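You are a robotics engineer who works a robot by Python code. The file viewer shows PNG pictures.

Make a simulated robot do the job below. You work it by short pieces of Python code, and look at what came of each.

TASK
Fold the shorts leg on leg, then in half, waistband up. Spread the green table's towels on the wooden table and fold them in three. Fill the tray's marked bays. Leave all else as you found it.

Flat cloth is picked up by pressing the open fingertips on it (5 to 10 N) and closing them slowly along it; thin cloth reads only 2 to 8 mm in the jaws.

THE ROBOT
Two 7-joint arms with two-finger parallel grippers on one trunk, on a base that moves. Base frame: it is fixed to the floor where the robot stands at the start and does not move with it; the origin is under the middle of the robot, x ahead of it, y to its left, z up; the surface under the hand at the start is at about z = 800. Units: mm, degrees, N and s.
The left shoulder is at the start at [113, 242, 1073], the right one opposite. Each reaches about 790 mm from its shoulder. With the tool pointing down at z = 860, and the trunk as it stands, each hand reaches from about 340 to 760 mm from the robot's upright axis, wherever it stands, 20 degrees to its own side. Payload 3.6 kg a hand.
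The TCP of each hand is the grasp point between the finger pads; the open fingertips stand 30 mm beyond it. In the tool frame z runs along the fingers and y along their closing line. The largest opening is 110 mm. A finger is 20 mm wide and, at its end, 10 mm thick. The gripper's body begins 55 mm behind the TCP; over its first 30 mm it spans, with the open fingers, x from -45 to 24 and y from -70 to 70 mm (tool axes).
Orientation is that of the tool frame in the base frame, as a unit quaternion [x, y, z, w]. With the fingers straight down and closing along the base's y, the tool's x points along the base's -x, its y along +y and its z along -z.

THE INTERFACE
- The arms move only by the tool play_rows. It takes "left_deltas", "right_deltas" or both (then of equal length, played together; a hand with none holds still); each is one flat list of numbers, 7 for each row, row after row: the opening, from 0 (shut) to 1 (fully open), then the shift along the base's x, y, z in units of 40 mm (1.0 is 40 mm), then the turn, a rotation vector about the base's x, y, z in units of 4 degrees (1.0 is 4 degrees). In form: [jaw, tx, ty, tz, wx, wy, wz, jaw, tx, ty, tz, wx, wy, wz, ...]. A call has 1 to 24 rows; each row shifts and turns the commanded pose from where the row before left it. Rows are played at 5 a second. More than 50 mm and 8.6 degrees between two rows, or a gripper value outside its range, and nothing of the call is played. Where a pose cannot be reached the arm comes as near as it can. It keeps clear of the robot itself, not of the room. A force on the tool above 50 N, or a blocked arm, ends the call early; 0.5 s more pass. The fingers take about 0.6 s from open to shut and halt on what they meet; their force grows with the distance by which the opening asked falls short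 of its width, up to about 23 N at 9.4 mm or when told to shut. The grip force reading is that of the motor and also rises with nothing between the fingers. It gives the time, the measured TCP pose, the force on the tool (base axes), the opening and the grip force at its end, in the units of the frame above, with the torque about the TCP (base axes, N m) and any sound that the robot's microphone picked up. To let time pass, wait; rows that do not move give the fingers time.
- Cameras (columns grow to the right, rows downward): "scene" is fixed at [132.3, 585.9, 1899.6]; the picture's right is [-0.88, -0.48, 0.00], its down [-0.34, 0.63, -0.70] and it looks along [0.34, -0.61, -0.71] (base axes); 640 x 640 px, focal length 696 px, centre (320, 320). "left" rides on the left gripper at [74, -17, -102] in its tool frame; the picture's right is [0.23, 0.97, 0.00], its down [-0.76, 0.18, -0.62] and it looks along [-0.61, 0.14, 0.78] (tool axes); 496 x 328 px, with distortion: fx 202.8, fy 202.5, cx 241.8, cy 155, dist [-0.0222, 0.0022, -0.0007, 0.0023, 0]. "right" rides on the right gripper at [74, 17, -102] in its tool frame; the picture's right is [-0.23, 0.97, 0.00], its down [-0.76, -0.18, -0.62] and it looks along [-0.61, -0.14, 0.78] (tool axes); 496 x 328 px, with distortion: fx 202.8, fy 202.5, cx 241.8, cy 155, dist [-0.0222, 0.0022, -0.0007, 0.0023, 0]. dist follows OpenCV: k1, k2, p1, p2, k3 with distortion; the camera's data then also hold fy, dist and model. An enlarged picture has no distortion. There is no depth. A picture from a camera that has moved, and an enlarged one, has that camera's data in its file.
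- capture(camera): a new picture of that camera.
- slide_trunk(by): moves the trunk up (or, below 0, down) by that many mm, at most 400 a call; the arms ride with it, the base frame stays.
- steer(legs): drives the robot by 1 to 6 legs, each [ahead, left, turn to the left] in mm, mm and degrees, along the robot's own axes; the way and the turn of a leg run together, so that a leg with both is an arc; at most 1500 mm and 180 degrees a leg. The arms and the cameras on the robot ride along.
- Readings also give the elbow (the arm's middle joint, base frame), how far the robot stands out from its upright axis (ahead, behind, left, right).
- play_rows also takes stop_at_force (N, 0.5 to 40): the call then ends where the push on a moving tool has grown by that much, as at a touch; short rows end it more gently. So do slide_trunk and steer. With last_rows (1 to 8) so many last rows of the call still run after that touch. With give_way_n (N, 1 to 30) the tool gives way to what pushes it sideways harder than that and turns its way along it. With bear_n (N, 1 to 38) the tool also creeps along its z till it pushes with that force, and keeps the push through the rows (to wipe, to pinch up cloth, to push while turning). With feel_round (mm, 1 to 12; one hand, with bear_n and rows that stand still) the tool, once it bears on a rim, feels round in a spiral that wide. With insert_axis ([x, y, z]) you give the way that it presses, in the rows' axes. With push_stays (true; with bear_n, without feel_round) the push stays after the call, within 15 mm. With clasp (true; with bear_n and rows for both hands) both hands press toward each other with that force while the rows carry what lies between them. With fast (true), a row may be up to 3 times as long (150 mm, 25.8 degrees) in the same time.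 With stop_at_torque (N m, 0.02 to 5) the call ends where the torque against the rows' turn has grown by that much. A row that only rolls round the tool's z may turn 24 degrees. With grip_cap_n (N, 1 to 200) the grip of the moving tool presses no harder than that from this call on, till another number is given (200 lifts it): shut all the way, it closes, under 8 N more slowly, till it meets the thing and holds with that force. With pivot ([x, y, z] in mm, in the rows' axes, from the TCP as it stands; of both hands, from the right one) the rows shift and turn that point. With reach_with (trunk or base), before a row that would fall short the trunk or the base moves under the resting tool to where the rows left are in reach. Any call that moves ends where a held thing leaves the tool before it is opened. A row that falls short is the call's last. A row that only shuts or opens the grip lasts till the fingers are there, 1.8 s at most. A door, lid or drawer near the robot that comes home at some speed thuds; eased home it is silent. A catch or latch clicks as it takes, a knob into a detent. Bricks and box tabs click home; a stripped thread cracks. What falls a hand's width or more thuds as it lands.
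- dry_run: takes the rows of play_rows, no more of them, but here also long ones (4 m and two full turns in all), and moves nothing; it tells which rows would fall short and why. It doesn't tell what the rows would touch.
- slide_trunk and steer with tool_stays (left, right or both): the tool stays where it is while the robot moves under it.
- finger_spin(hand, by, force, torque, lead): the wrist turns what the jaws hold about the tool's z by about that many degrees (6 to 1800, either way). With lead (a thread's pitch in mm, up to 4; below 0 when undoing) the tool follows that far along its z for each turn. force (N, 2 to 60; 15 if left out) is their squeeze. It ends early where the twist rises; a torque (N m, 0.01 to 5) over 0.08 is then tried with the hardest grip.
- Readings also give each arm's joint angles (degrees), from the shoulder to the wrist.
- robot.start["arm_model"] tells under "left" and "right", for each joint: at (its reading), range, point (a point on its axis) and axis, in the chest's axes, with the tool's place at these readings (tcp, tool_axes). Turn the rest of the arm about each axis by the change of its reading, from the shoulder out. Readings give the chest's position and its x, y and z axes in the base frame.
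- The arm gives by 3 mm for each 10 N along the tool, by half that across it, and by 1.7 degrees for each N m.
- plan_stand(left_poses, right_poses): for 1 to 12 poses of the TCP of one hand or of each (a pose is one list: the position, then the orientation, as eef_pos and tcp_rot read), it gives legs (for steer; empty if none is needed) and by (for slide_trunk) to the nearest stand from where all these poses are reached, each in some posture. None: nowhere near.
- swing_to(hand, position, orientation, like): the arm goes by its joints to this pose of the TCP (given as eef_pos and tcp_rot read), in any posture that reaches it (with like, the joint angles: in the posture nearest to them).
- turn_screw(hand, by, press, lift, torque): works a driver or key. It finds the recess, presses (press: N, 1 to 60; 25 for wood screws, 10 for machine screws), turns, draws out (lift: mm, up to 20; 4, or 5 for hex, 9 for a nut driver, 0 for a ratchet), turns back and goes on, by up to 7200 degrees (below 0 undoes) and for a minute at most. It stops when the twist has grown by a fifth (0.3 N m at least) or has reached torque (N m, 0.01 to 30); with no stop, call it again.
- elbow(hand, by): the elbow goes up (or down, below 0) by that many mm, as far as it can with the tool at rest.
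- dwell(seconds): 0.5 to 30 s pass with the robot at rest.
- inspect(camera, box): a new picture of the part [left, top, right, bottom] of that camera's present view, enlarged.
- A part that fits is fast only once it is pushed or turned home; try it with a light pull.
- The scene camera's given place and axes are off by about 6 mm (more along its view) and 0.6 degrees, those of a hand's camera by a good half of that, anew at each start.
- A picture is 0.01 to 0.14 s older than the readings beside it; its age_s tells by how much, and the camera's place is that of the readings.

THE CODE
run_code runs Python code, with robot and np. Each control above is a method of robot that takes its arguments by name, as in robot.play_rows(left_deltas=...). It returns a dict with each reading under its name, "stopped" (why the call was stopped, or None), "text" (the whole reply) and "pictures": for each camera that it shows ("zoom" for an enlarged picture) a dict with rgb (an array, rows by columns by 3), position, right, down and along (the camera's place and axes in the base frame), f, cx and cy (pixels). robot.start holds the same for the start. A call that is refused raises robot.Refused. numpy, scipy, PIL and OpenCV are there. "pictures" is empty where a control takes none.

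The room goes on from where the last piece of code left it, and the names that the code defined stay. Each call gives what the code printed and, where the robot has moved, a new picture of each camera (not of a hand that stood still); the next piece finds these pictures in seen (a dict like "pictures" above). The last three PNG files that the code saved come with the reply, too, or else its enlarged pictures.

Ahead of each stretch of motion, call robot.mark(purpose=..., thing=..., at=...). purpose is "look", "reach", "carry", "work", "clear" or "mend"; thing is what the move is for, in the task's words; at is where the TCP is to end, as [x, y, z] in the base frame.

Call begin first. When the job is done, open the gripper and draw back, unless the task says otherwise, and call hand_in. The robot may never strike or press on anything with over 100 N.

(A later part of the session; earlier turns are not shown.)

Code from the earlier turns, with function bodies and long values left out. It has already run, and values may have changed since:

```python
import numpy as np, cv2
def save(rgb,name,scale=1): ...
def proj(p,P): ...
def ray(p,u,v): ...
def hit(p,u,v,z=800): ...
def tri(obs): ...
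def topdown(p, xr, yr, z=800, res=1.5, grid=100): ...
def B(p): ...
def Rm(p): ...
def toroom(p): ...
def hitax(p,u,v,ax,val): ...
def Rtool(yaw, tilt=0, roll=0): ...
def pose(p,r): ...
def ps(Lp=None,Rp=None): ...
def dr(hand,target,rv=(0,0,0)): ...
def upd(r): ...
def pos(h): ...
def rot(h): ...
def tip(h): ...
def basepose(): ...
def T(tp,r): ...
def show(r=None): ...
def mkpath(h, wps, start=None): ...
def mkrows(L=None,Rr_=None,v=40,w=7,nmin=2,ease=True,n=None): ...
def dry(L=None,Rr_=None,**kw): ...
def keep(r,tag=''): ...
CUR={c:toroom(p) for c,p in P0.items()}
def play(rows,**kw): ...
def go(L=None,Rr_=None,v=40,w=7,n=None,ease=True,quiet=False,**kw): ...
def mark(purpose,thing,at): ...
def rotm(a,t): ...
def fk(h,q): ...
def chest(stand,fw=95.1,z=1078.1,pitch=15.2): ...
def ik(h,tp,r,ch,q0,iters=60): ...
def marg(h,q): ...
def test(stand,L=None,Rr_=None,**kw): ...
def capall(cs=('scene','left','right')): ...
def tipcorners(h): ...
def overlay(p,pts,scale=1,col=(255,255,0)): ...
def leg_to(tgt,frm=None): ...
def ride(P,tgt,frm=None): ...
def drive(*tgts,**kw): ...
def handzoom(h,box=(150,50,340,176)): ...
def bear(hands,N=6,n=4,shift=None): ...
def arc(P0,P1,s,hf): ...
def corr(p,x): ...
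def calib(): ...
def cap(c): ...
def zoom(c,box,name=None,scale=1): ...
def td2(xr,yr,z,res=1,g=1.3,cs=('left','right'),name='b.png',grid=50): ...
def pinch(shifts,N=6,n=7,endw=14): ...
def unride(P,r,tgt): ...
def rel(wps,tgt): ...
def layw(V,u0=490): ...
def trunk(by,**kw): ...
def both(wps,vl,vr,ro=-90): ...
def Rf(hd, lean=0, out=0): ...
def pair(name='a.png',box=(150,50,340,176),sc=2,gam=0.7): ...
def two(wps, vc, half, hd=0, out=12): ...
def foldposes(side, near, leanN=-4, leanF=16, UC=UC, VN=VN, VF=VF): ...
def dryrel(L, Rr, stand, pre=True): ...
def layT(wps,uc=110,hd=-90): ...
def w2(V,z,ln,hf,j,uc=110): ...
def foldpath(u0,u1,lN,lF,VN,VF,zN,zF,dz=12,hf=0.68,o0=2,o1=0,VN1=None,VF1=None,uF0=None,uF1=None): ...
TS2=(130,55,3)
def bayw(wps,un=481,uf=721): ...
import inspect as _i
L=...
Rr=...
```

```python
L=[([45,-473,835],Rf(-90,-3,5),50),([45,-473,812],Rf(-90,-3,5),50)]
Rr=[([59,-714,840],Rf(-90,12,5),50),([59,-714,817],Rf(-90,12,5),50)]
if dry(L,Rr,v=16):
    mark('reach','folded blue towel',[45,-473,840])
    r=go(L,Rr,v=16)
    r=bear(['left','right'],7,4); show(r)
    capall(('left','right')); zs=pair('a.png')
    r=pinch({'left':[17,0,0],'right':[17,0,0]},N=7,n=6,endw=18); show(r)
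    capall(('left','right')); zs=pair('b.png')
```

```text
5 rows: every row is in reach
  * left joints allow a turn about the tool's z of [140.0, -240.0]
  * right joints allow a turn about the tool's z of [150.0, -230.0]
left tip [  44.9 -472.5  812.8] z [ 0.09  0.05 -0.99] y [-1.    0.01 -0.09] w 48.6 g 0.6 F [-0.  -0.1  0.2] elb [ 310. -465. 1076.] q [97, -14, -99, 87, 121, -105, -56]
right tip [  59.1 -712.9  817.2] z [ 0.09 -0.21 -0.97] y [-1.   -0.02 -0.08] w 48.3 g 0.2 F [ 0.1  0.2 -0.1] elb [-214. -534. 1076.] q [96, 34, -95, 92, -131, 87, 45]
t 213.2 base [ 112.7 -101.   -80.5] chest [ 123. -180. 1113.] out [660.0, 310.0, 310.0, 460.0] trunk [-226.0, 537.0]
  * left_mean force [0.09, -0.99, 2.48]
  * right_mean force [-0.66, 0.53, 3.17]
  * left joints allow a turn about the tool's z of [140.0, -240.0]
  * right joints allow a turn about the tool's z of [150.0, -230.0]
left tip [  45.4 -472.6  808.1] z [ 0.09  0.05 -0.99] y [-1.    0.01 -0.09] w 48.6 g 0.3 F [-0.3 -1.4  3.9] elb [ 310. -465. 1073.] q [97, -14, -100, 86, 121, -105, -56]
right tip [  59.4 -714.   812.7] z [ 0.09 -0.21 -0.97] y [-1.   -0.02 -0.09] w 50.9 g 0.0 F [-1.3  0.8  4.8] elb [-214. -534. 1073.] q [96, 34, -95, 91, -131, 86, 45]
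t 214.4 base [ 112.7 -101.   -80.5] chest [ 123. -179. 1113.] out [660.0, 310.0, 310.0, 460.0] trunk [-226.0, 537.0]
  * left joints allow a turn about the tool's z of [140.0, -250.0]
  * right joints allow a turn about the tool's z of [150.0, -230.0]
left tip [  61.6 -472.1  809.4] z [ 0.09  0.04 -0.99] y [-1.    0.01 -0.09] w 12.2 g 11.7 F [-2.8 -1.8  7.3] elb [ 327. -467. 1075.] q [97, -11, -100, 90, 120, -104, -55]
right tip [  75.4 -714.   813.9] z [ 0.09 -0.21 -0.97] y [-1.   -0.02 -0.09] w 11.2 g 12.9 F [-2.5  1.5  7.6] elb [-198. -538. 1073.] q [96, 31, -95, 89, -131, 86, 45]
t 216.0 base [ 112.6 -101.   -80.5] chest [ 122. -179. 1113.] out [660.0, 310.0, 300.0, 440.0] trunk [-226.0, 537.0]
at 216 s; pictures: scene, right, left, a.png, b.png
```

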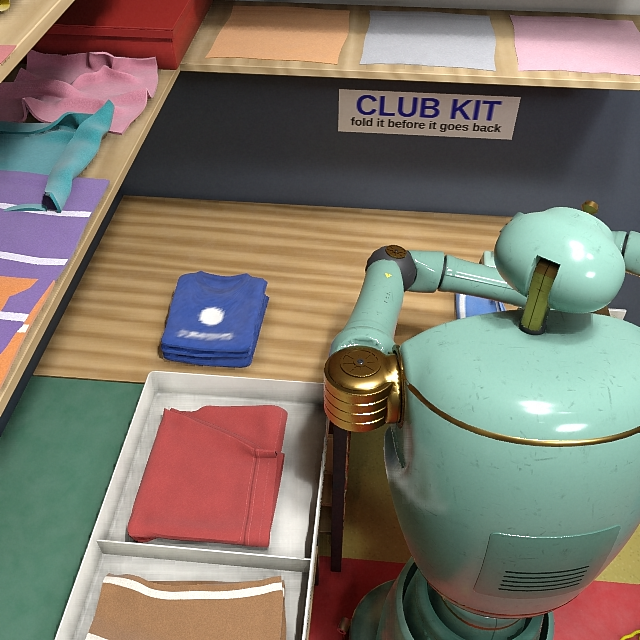

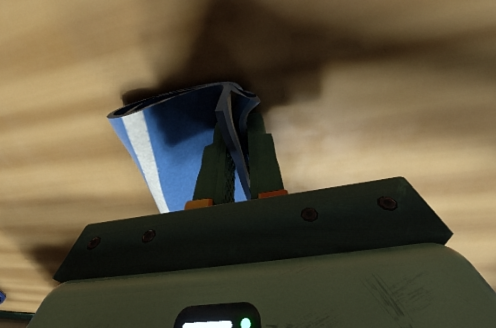

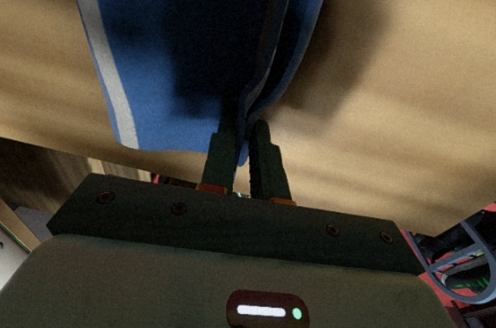

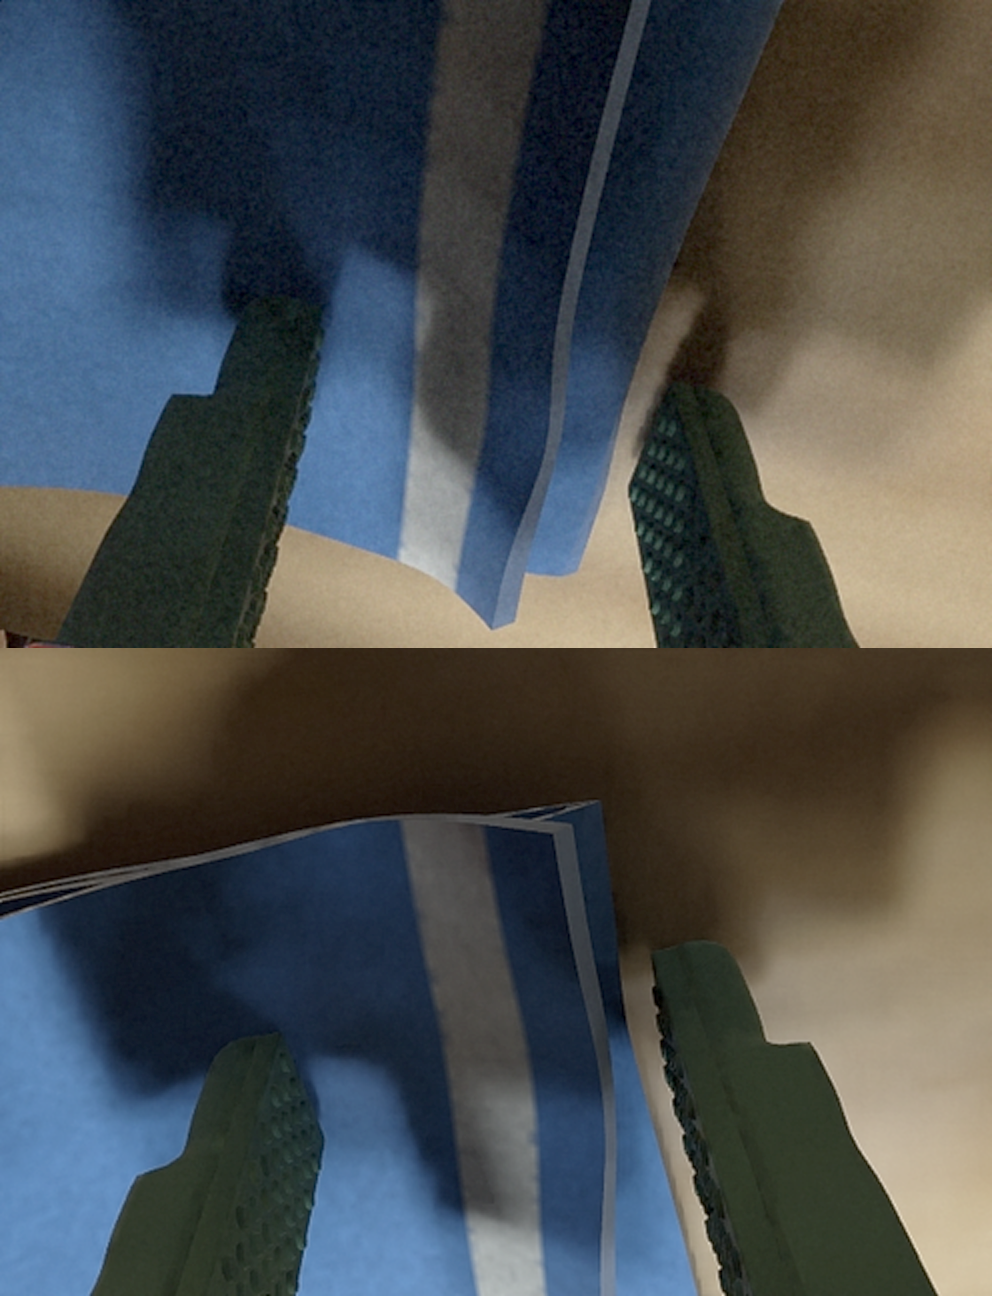

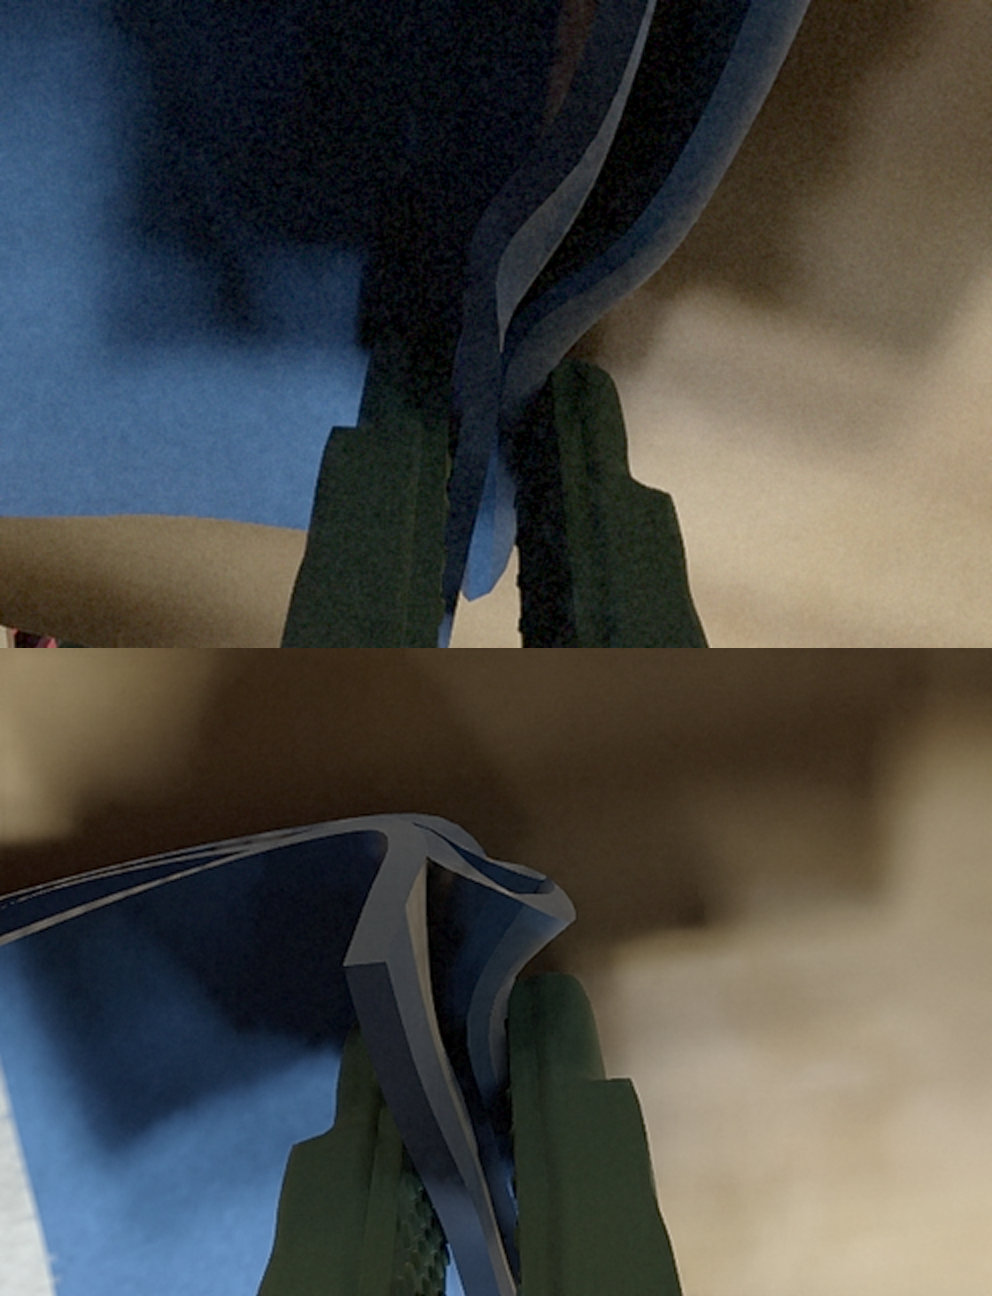

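```python
l0=tip('left'); r0=tip('right')
Nb,Fb=bayw([(165,1005,0,18)],481,722)
L=[([l0[0]+15,l0[1],850],Rf(-90,-3,3),0),([l0[0]+60,l0[1],920],Rf(-90,-4,0),0)]+rel(Nb,TS2)
Rr=[([r0[0]+15,r0[1],855],Rf(-90,12,3),0),([r0[0]+56,r0[1],924],Rf(-90,14,0),0)]+rel(Fb,TS2)
print(np.round(L[-1][0]),np.round(Rr[-1][0]))
if dry(L,Rr,v=26):
    mark('carry','folded blue towel',[481,165,1035])
    r=go(L,Rr,v=26)
```

```text
[ 262. -437. 1005.] [ 289. -677. 1009.]
14 rows: every row is in reach
  * left joints allow a turn about the tool's z of [140.0, -270.0]
  * right joints allow a turn about the tool's z of [150.0, -210.0]
left tip [ 263.8 -438.3 1002. ] z [-0.01  0.1  -0.99] y [-0.99 -0.11  0.  ] w 8.2 g 17.0 F [-0.2 -1.2 -0.7] elb [ 548. -395. 1202.] q [122, 32, -87, 123, 153, -112, -54]
right tip [ 290.5 -678.1 1005.8] z [ 0.03 -0.31 -0.95] y [-0.99 -0.11  0.01] w 10.4 g 14.2 F [ 0.1  0.8 -1.1] elb [  12. -515. 1191.] q [119, -9, -94, 58, -124, 106, 36]
t 219.2 base [ 112.7 -101.   -80.5] chest [ 123. -180. 1113.] out [650.0, 310.0, 440.0, 300.0] trunk [-226.0, 537.0]
at 219 s; pictures: scene, right, left
```

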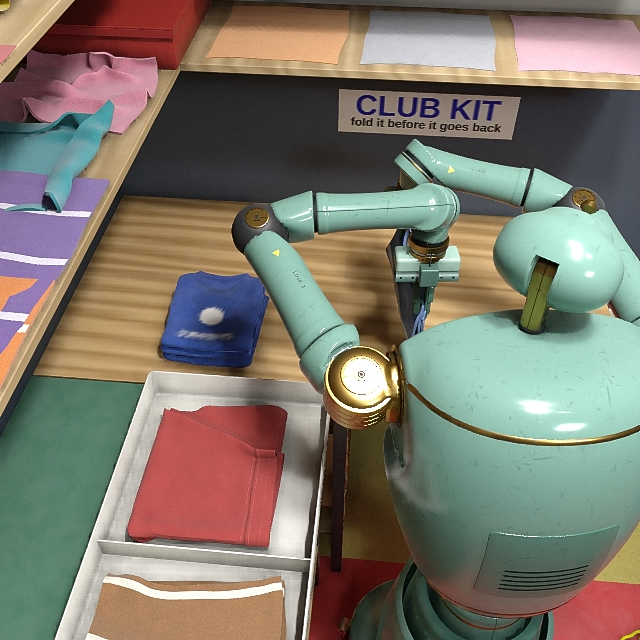

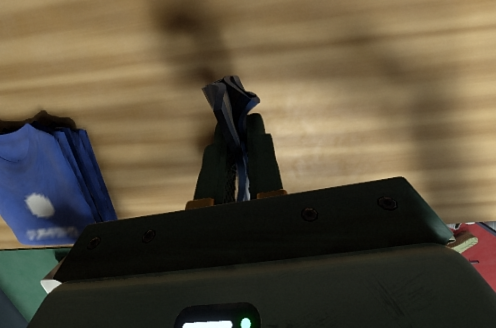

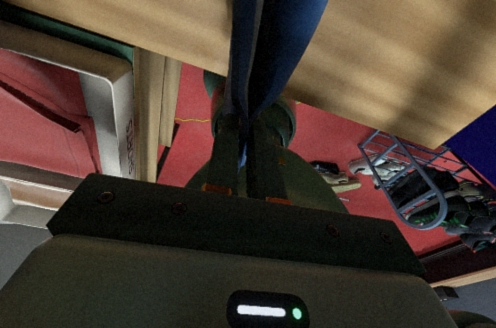

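```python
mark('carry','folded blue towel',[481,165,1035])
r=drive((116,-24,-38),TS2)
capall()
td2((400,820),(-80,260),820,res=1,g=1.3)
zs=pair('a.png',(110,30,380,210),sc=1.4)
```

```text
left tip [ 481.2  163.4 1001.8] z [-0.11  0.   -0.99] y [-0.01 -1.    0.  ] w 7.7 g 18.2 F [ 0.9  0.4 -0.5] elb [ 475.  451. 1202.] q [122, 32, -87, 123, 153, -112, -54]
right tip [ 722.9  159.8 1005.6] z [ 0.31 -0.01 -0.95] y [-0.02 -1.    0.  ] w 9.8 g 16.7 F [-0.7 -0.1 -1.2] elb [ 526.  -96. 1191.] q [119, -8, -93, 58, -124, 106, 37]
t 223.6 base [126.6  55.3   2.5] chest [ 208.   58. 1113.] out [650.0, 300.0, 440.0, 300.0] trunk [-226.0, 537.0]
at 224 s; pictures: scene, right, left, b.png, a.png
```

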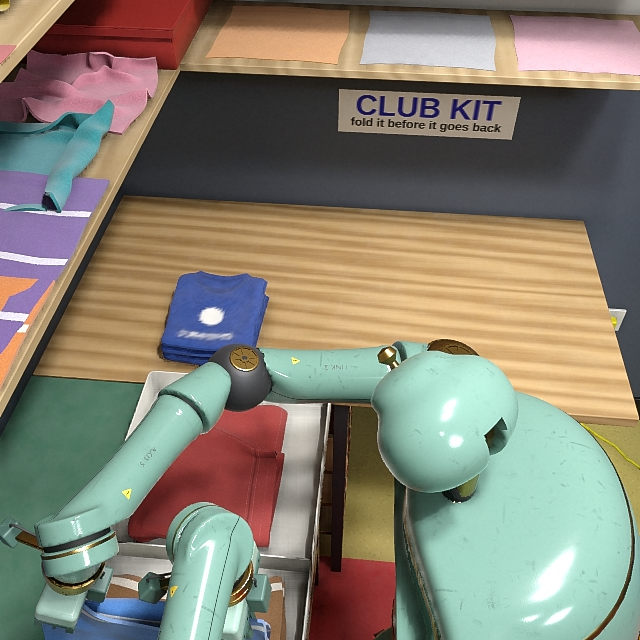

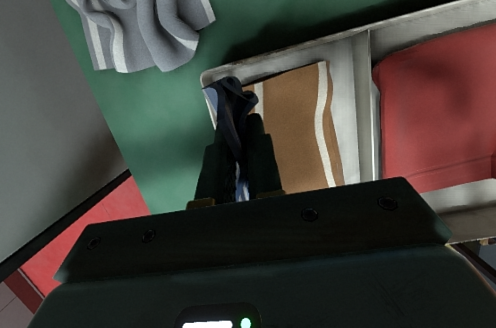

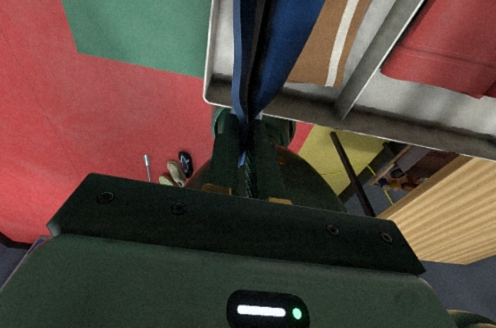

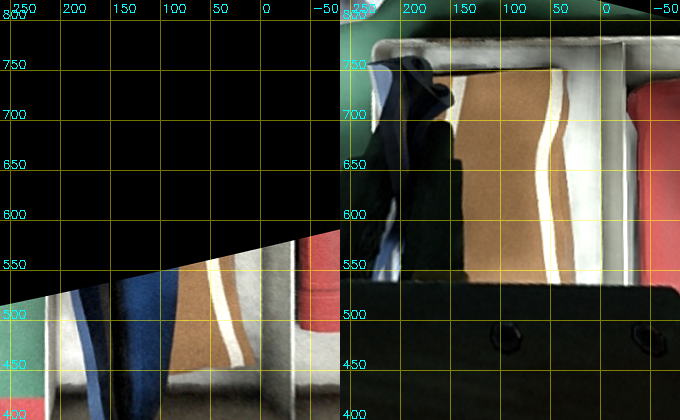

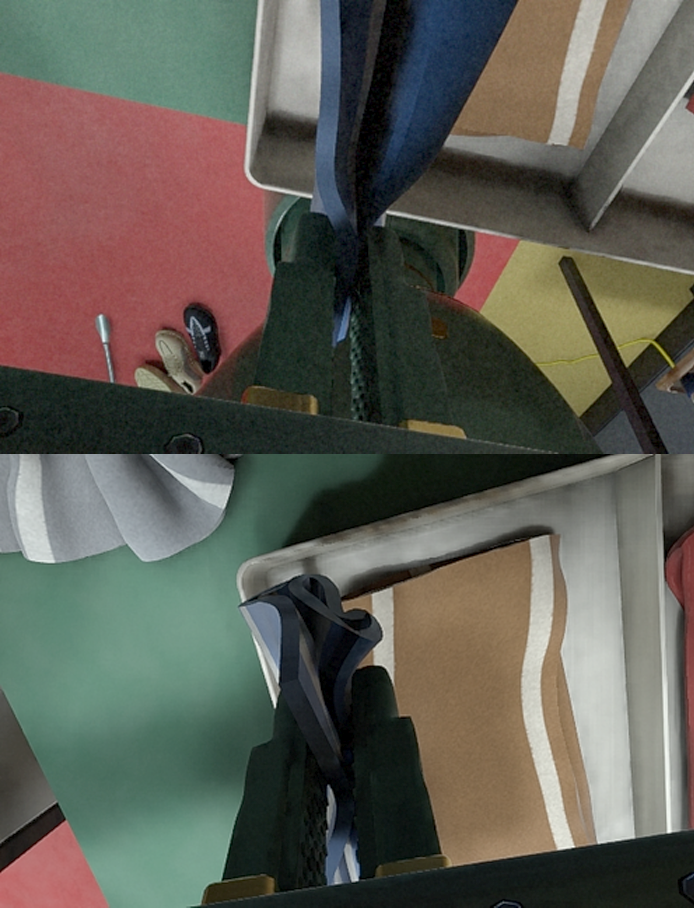

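```python
zs=[zoom('left',(190,70,310,190)),zoom('right',(180,60,300,180))]
im=np.hstack([cv2.resize(z['rgb'],(600,600),interpolation=cv2.INTER_CUBIC) for z in zs])
save((255*(im/255.)**0.55).astype(np.uint8),'a.png')
zoom('scene',(20,520,320,640),'c.png')
```

```text
at 225 s; pictures: a.png, c.png
```

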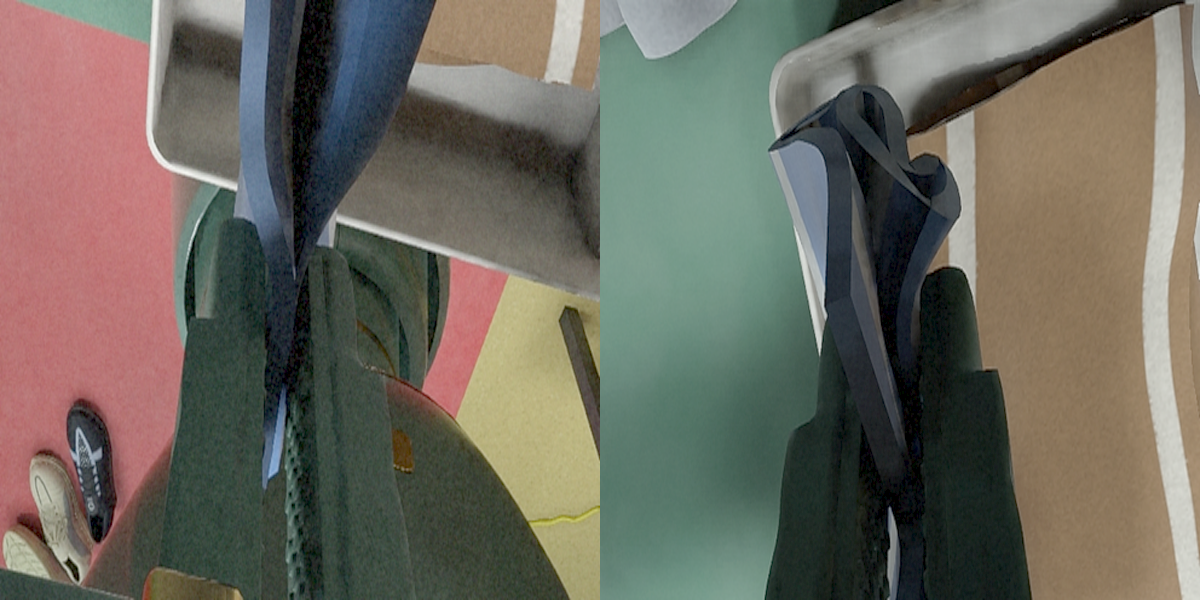

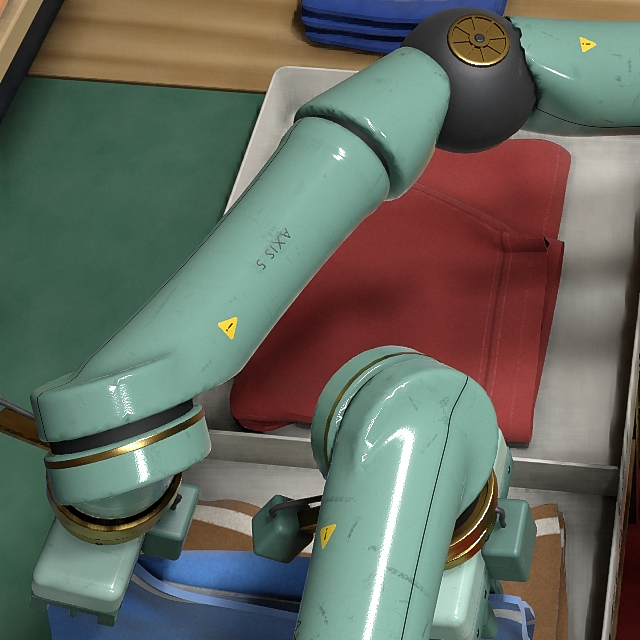

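```python
L,Rr=bayw([(165,930,0,18),(158,911,1,17),(127,893,5,15),(91,861,10,12),(67,836,14,12)],481,722)
if dry(L,Rr,v=20):
    mark('carry','folded blue towel',[481,60,865])
    r=go(L,Rr,v=20)
    capall()
    td2((400,820),(-80,260),832,res=1,g=1.4)
    zs=pair('a.png',(110,30,380,210),sc=1.4)
```

```text
13 rows: every row is in reach
  * left joints allow a turn about the tool's z of [160.0, -260.0]
  * right joints allow a turn about the tool's z of [150.0, -220.0]
left tip [480.8  66.5 836.4] z [-0.11  0.24 -0.96] y [-0.03 -0.97 -0.24] w 7.7 g 18.6 F [0.5 0.6 0.4] elb [ 529.  294. 1114.] q [105, 2, -103, 106, 132, -109, -46]
right tip [721.2  66.4 839.7] z [ 0.2   0.24 -0.95] y [ 0.05 -0.97 -0.24] w 9.6 g 17.0 F [-0.9  1.2 -0.8] elb [ 541. -243. 1069.] q [95, 18, -90, 84, -126, 82, 44]
t 228.4 base [126.7  55.2   2.4] chest [ 207.   58. 1113.] out [660.0, 300.0, 300.0, 370.0] trunk [-226.0, 537.0]
at 228 s; pictures: scene, right, left, b.png, a.png
```

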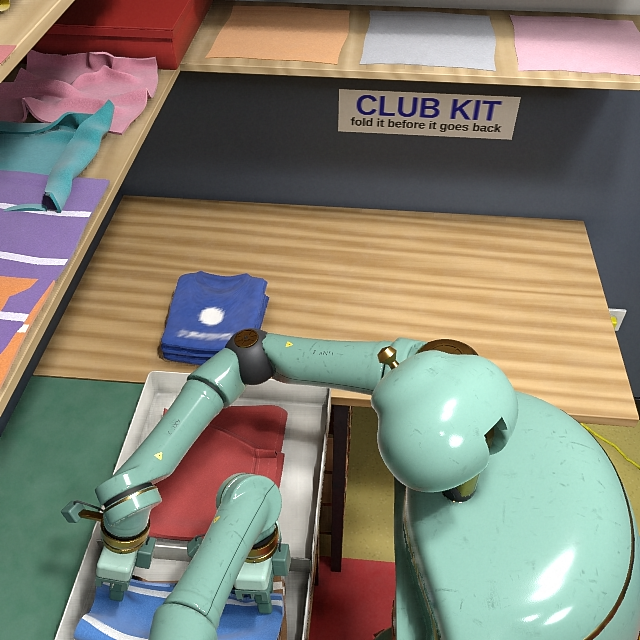

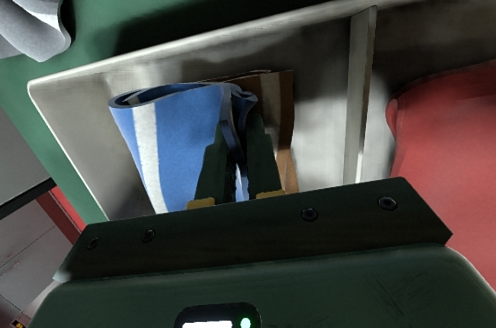

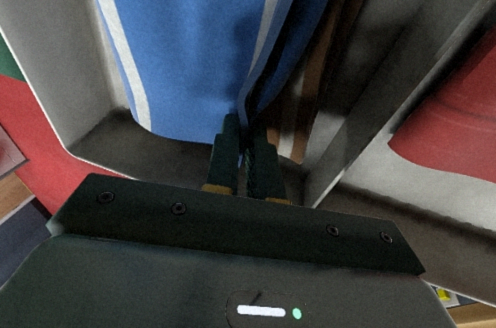

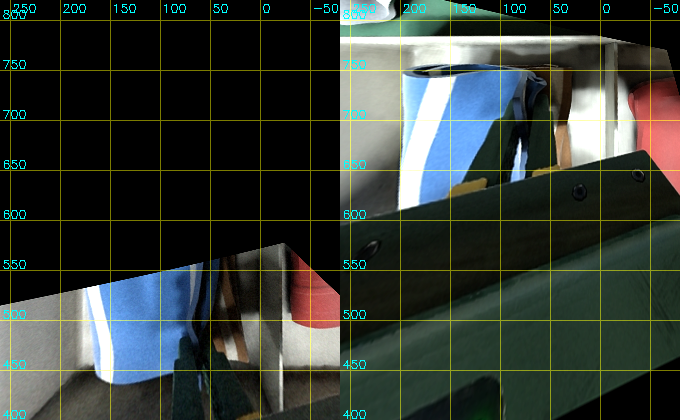

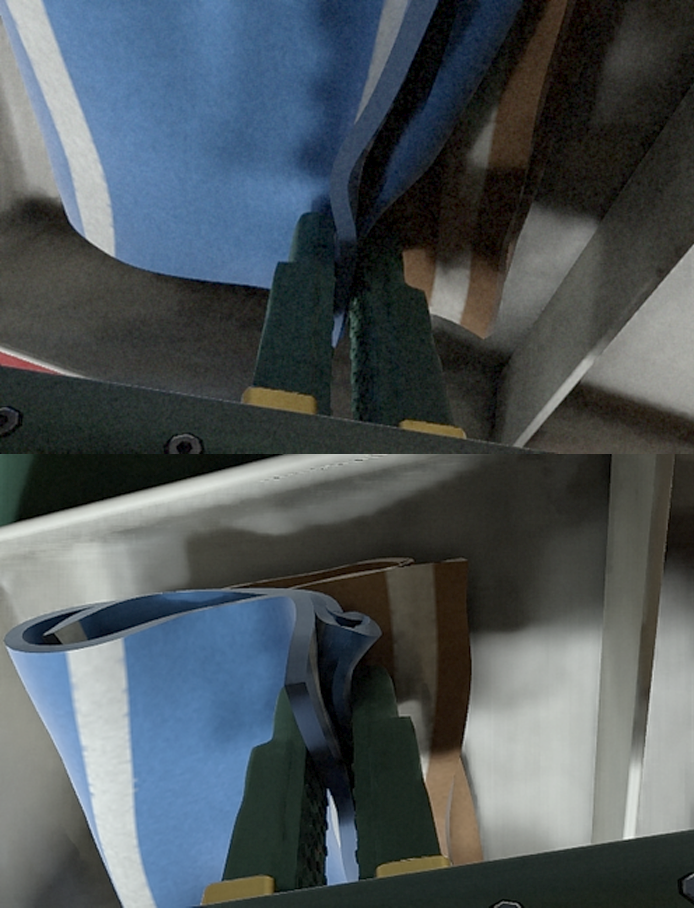

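```python
L=[([481,64,836],Rf(0,-6,14),0),([481,55,837],Rf(0,-6,12),27),([481,37,837],Rf(0,-6,8),27),([481,37,864],Rf(0,-6,6),30),([500,75,935],Rf(0,-2,2),36)]
Rr=[([722,56,840],Rf(0,12,14),0),([722,47,841],Rf(0,12,12),27),([722,31,841],Rf(0,12,8),27),([722,31,868],Rf(0,12,6),30),([720,55,939],Rf(0,12,2),36)]
if dry(L,Rr,v=16):
    mark('clear','folded blue towel',[500,75,965])
    r=go(L,Rr,v=16)
    capall()
    td2((400,820),(-80,260),835,res=1,g=1.3)
    zs=pair('a.png',(110,10,380,190),sc=1.4)
```

```text
12 rows: every row is in reach
  * left joints allow a turn about the tool's z of [160.0, -270.0]
  * right joints allow a turn about the tool's z of [150.0, -210.0]
left tip [499.9  75.2 934.4] z [-0.03  0.04 -1.  ] y [ 0.   -1.   -0.04] w 34.1 g 0.1 F [ 0.1 -0.3 -0.2] elb [ 519.  356. 1166.] q [114, 13, -91, 114, 136, -107, -48]
right tip [720.   55.  938.9] z [ 0.21  0.04 -0.98] y [ 0.01 -1.   -0.04] w 34.1 g 0.0 F [-0.4  0.7 -0.4] elb [ 545. -213. 1153.] q [111, 13, -94, 81, -123, 100, 39]
t 231.2 base [126.7  55.2   2.4] chest [ 207.   57. 1113.] out [660.0, 300.0, 340.0, 350.0] trunk [-226.0, 537.0]
at 231 s; pictures: scene, right, left, b.png, a.png
```

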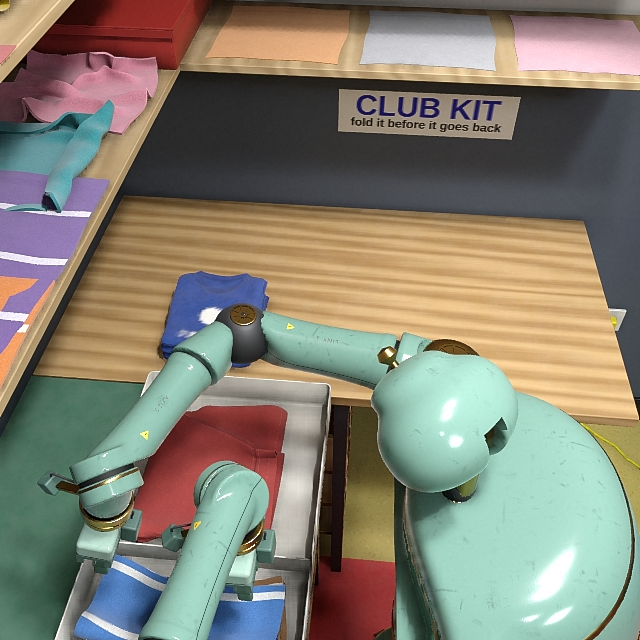

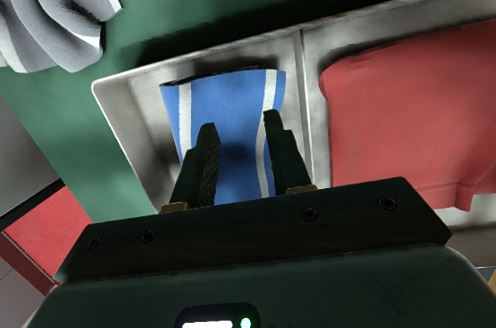

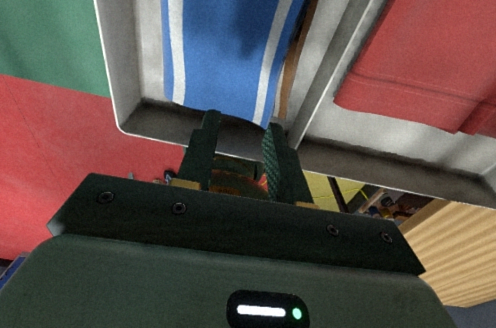

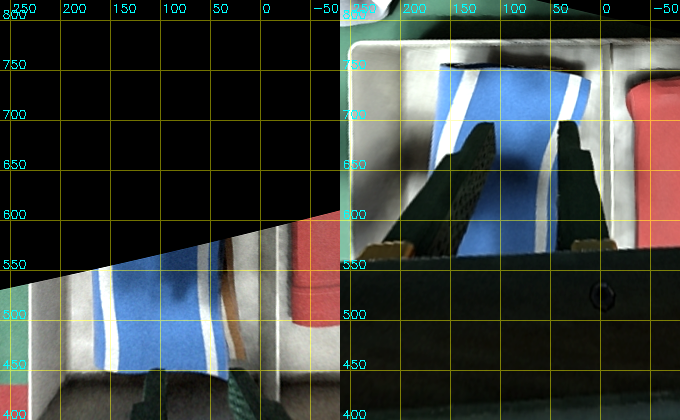

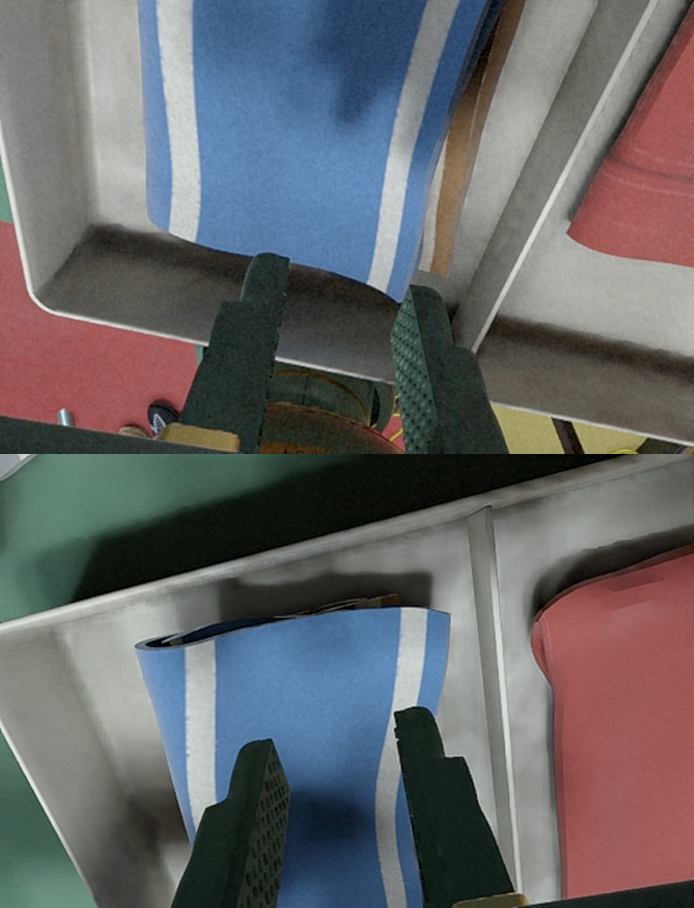

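```python
GS=(132,265,0)
L=[([838,372,900],Rf(-10,15,-4),40)]; Rr=[([852,190,900],Rf(8,15,4),40)]
print(rel(L,GS)[0][0],rel(Rr,GS)[0][0])
dry(rel(L,GS),rel(Rr,GS),v=35)
save(np.hstack([CUR['left']['rgb'],CUR['right']['rgb']]),'a.png')
zoom('left',(100,120,400,220),'b.png')
```

```text
[827.59732641 191.68768256 900.        ] [849.20641501  10.43358664 900.        ]
12 rows: every row is in reach
at 231 s; pictures: scene, a.png, b.png
```

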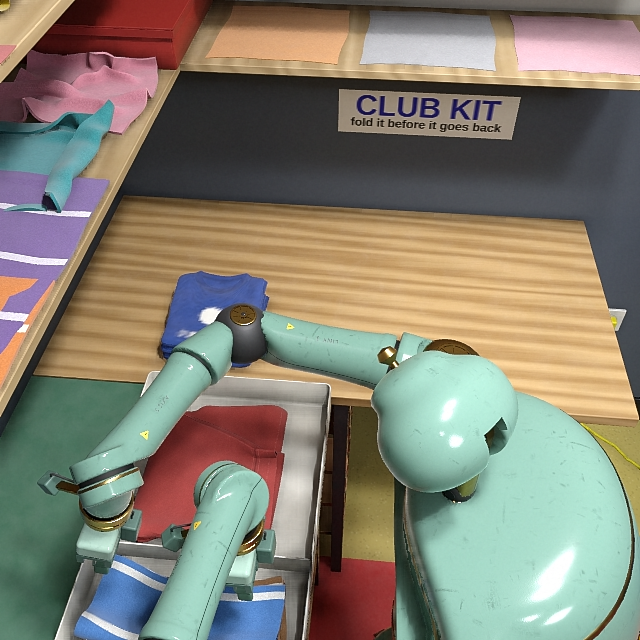

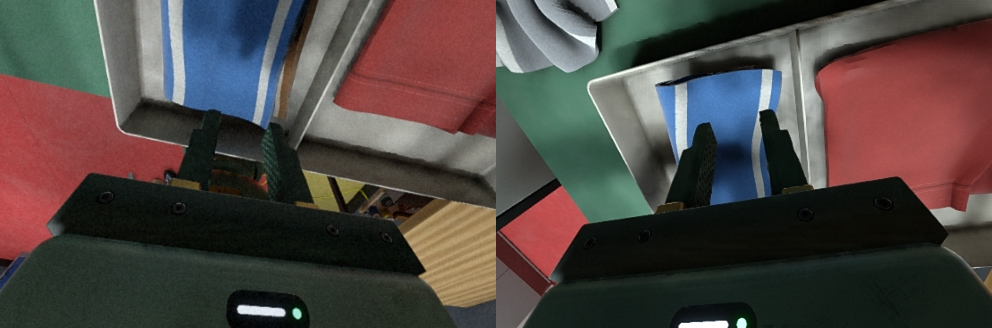

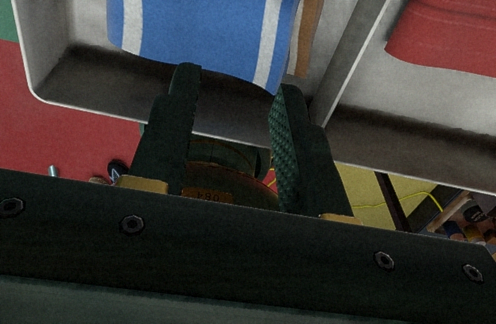

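```python
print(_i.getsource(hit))
for px in[(0,232),(50,184),(0,222)]:
    print(px,np.round(hit(CUR['right'],px,0)))
print(np.round(hit(CUR['right'],(25,262),0)),np.round(hit(CUR['right'],(5,245),0)))
print([np.round(hit(CUR['left'],p,0)) for p in [(10,262),(0,100),(0,200),(168,177)]])
zoom('right',(0,130,150,300),'a.png')
```

```text
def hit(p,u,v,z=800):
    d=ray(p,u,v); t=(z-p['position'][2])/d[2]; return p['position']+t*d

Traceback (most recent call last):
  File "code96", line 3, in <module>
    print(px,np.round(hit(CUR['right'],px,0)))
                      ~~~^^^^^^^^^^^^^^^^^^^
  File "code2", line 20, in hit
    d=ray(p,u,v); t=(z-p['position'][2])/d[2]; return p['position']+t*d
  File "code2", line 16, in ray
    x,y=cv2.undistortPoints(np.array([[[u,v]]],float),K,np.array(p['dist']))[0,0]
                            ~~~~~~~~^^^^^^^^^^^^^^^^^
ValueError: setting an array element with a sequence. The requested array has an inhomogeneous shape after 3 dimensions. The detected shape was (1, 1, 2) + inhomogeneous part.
at 231 s; pictures: none, as the robot has not moved
```

```python
for px in[(0,232),(50,184),(0,222),(25,262),(5,245)]:
    print(px,np.round(hit(CUR['right'],*px,0)))
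print([np.round(hit(CUR['left'],*p,0)) for p in [(10,262),(0,100),(0,200),(168,177)]])
zoom('right',(0,130,150,300),'a.png')
```

```text
(0, 232) [-156. 2619.    0.]
(50, 184) [ 249. 1701.    0.]
(0, 222) [ -44. 2507.    0.]
(25, 262) [-575. 2685.    0.]
(5, 245) [-321. 2717.    0.]
[array([-3271.,  2825.,     0.]), array([-265., 1454.,    0.]), array([-1469.,  2054.,     0.]), array([-668.,  429.,    0.])]
at 231 s; pictures: a.png
```

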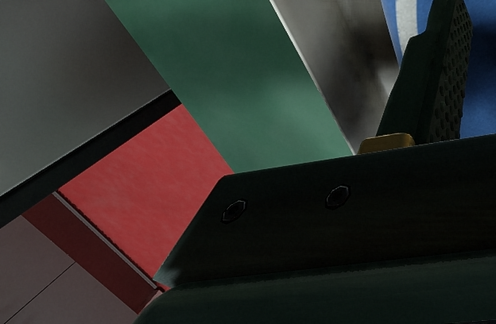

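```python
L=[([838,372,900],Rf(-10,15,-4),40)]; Rr=[([852,190,900],Rf(8,15,4),40)]
l1=rel(L,GS); r1=rel(Rr,GS)
Lw=[([660,140,945],Rf(-3,8,-1),38)]+l1; Rw=[([790,30,935],Rf(5,14,3),38)]+r1
if dry(Lw,Rw,v=38):
    mark('reach','grey towel',[830,372,930])
    r=go(Lw,Rw,v=38)
    r=drive(GS)
    capall()
    td2((760,1040),(100,440),808,res=0.7,g=1.3)
```

```text
12 rows: every row is in reach
  * left joints allow a turn about the tool's z of [50.0, -300.0]
  * right joints allow a turn about the tool's z of [180.0, -170.0]
left tip [827.8 191.7 899.8] z [ 0.24 -0.1  -0.97] y [-0.15 -0.99  0.07] w 40.2 g 0.1 F [ 0.4 -0.1 -0.2] elb [ 523.  354. 1078.] q [95, 13, -71, 52, 102, -101, -123]
right tip [849.4  11.3 900.2] z [ 0.24  0.11 -0.96] y [ 0.19 -0.98 -0.07] w 40.2 g 0.1 F [-0.4  0.7 -1.1] elb [ 548. -164. 1116.] q [104, 4, -93, 39, -116, 88, 2]
t 234.1 base [126.7  55.2   2.4] chest [ 207.   57. 1114.] out [780.0, 300.0, 360.0, 300.0] trunk [-226.0, 537.0]
STOPPED: stopped in leg 1: the robot was blocked (left forearm on something outside, ahead, 1.08 m up); the commanded pose is now the measured one
  * the left forearm leant on something, up to 52 N 
  * hardest press of base, trunk or arm so far 51 N
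  * stops so far 1
  * stopped in leg 1 the robot was blocked (left forearm on something outside, ahead, 1.08 m up); the commanded pose is now the measured one
left tip [832.4 308.4 898.7] z [ 0.24 -0.11 -0.96] y [-0.18 -0.98  0.07] w 40.2 g 0.0 F [ 0.3  0.1 -0.4] elb [ 532.  481. 1077.] q [95, 13, -72, 53, 102, -100, -123]
right tip [850.5 129.3 900.4] z [ 0.24  0.11 -0.96] y [ 0.17 -0.98 -0.07] w 40.2 g 0.0 F [-0.3  0.4 -0.9] elb [ 545.  -38. 1116.] q [104, 4, -93, 39, -116, 88, 1]
t 241.5 base [126.6 189.4   0.9] chest [ 209.  193. 1114.] out [780.0, 300.0, 360.0, 300.0] trunk [-227.0, 536.0]
at 242 s; hardest press of base, trunk or arm so far: 51 N; pictures: scene, right, left, b.png
```

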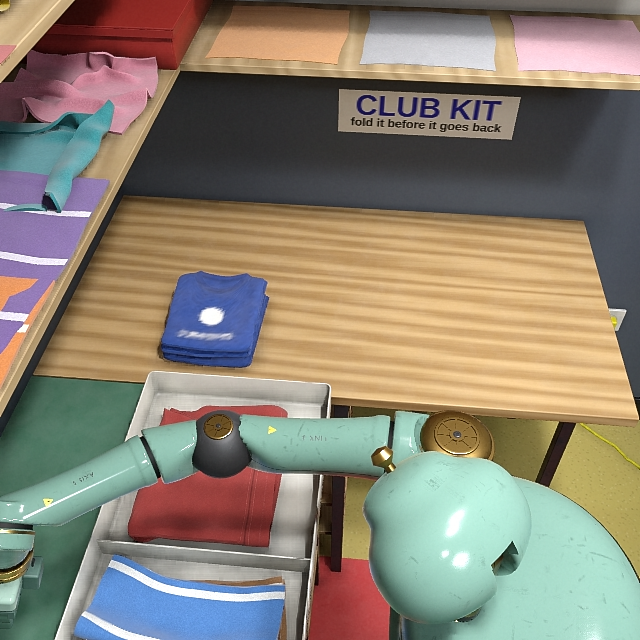

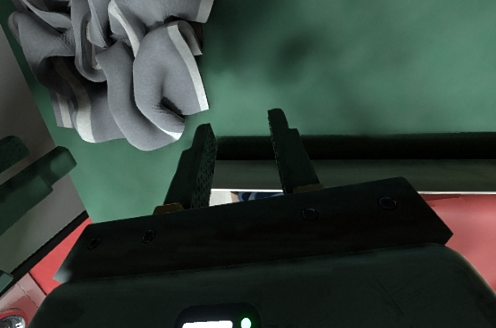

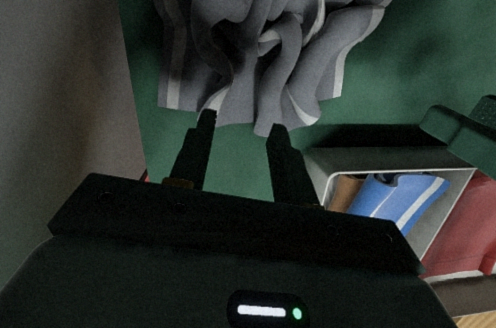

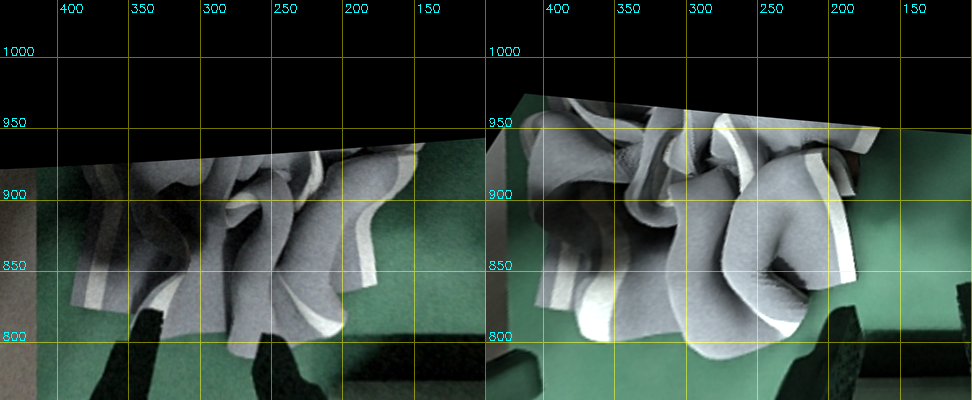

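```python
for h in('left','right'): print(h,np.round(CUR[h]['position']))
za=zoom('right',(0,120,160,328),'a.png')
zb=zoom('left',(0,0,300,200),'c.png')
save((255*(np.hstack([za['rgb'],zb['rgb']])/255.)**0.6).astype(np.uint8),'a.png')
print(za['rgb'].shape, zb['rgb'].shape)
for px in[(88,213),(40,250),(10,272)]:
    print(px,np.round(hit(CUR['right'],*px,0)))
print([np.round(hit(CUR['left'],*p,805)) for p in [(118,0),(132,90),(146,170)]])
print([np.round(hit(CUR['right'],*p,805)) for p in [(3,25),(50,125),(88,215)]])
```

```text
left [ 874.  328. 1044.]
right [ 892.  109. 1046.]
(324, 496, 3) (324, 496, 3)
(88, 213) [ -87. 1479.    0.]
(40, 250) [-574. 2205.    0.]
(10, 272) [-980. 2828.    0.]
[array([923., 415., 805.]), array([843., 416., 805.]), array([745., 417., 805.])]
[array([951., 427., 805.]), array([827., 422., 805.]), array([661., 427., 805.])]
at 242 s; hardest press of base, trunk or arm so far: 51 N; pictures: c.png, a.png
```

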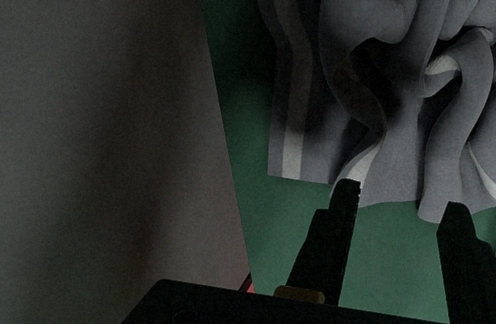

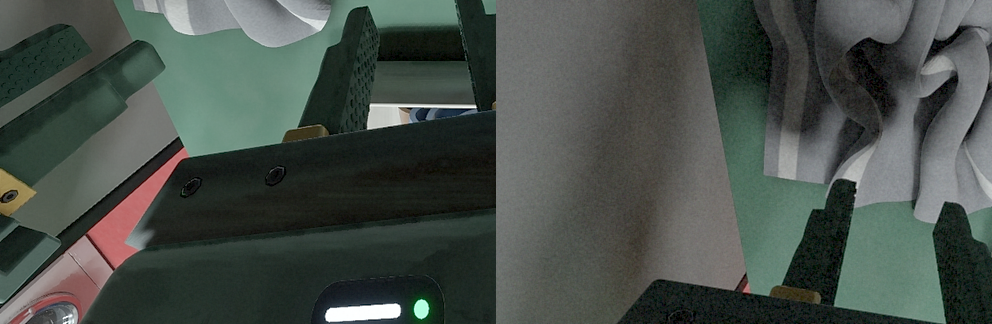

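```python
za=zoom('left',(140,30,270,140)); zb=zoom('right',(110,50,240,160))
zc=zoom('right',(30,60,140,160)); zd=zoom('left',(260,40,380,140))
f=lambda z:cv2.resize(z['rgb'],(660,440),interpolation=cv2.INTER_CUBIC)
im=np.vstack([np.hstack([f(za),f(zb)]),np.hstack([f(zc),f(zd)])])
save((255*(im/255.)**0.6).astype(np.uint8),'a.png')
m1=topdown(za,(790,920),(300,420),z=808,res=0.25,grid=20); m2=topdown(zb,(790,920),(150,270),z=810,res=0.25,grid=20)
save(np.clip(np.hstack([m1*1.8,m2*1.2]),0,255).astype(np.uint8),'b.png')
print(robot.start['arm_model']['left'])
```

```text
{'at': [139.76, 27.9, -98.8, 108.76, 155.35, -106.7, 112.0], 'range': [[-66.0, 170.0], [-23.0, 147.0], [-147.0, 147.0], [2.0, 144.0], [-164.0, 164.0], [-164.0, 164.0], [-172.0, 172.0]], 'point': [[19.3, 173.7, 0.1], [19.3, 241.8, 0.1], [72.7, 285.6, 63.3], [209.4, 362.3, 218.1], [248.3, 276.9, 241.4], [289.4, 85.5, 246.0], [303.7, 85.3, 192.9]], 'axis': [[0.0, -1.0, 0.0001], [-0.7638, 0.0, 0.6455], [-0.5705, -0.4679, -0.675], [0.7086, 0.1352, -0.6925], [-0.2098, 0.9775, -0.0239], [-0.9059, 0.3239, 0.2727], [-0.2603, 0.0032, 0.9655]], 'slides': [False, False, False, False, False, False, False], 'tcp': [338.9, 84.9, 62.6], 'tool_axes': [[-0.9655, -0.0025, -0.2603], [-0.0016, 1.0, -0.0038], [0.2603, -0.0032, -0.9655]]}
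at 242 s; hardest press of base, trunk or arm so far: 51 N; pictures: a.png, b.png
```

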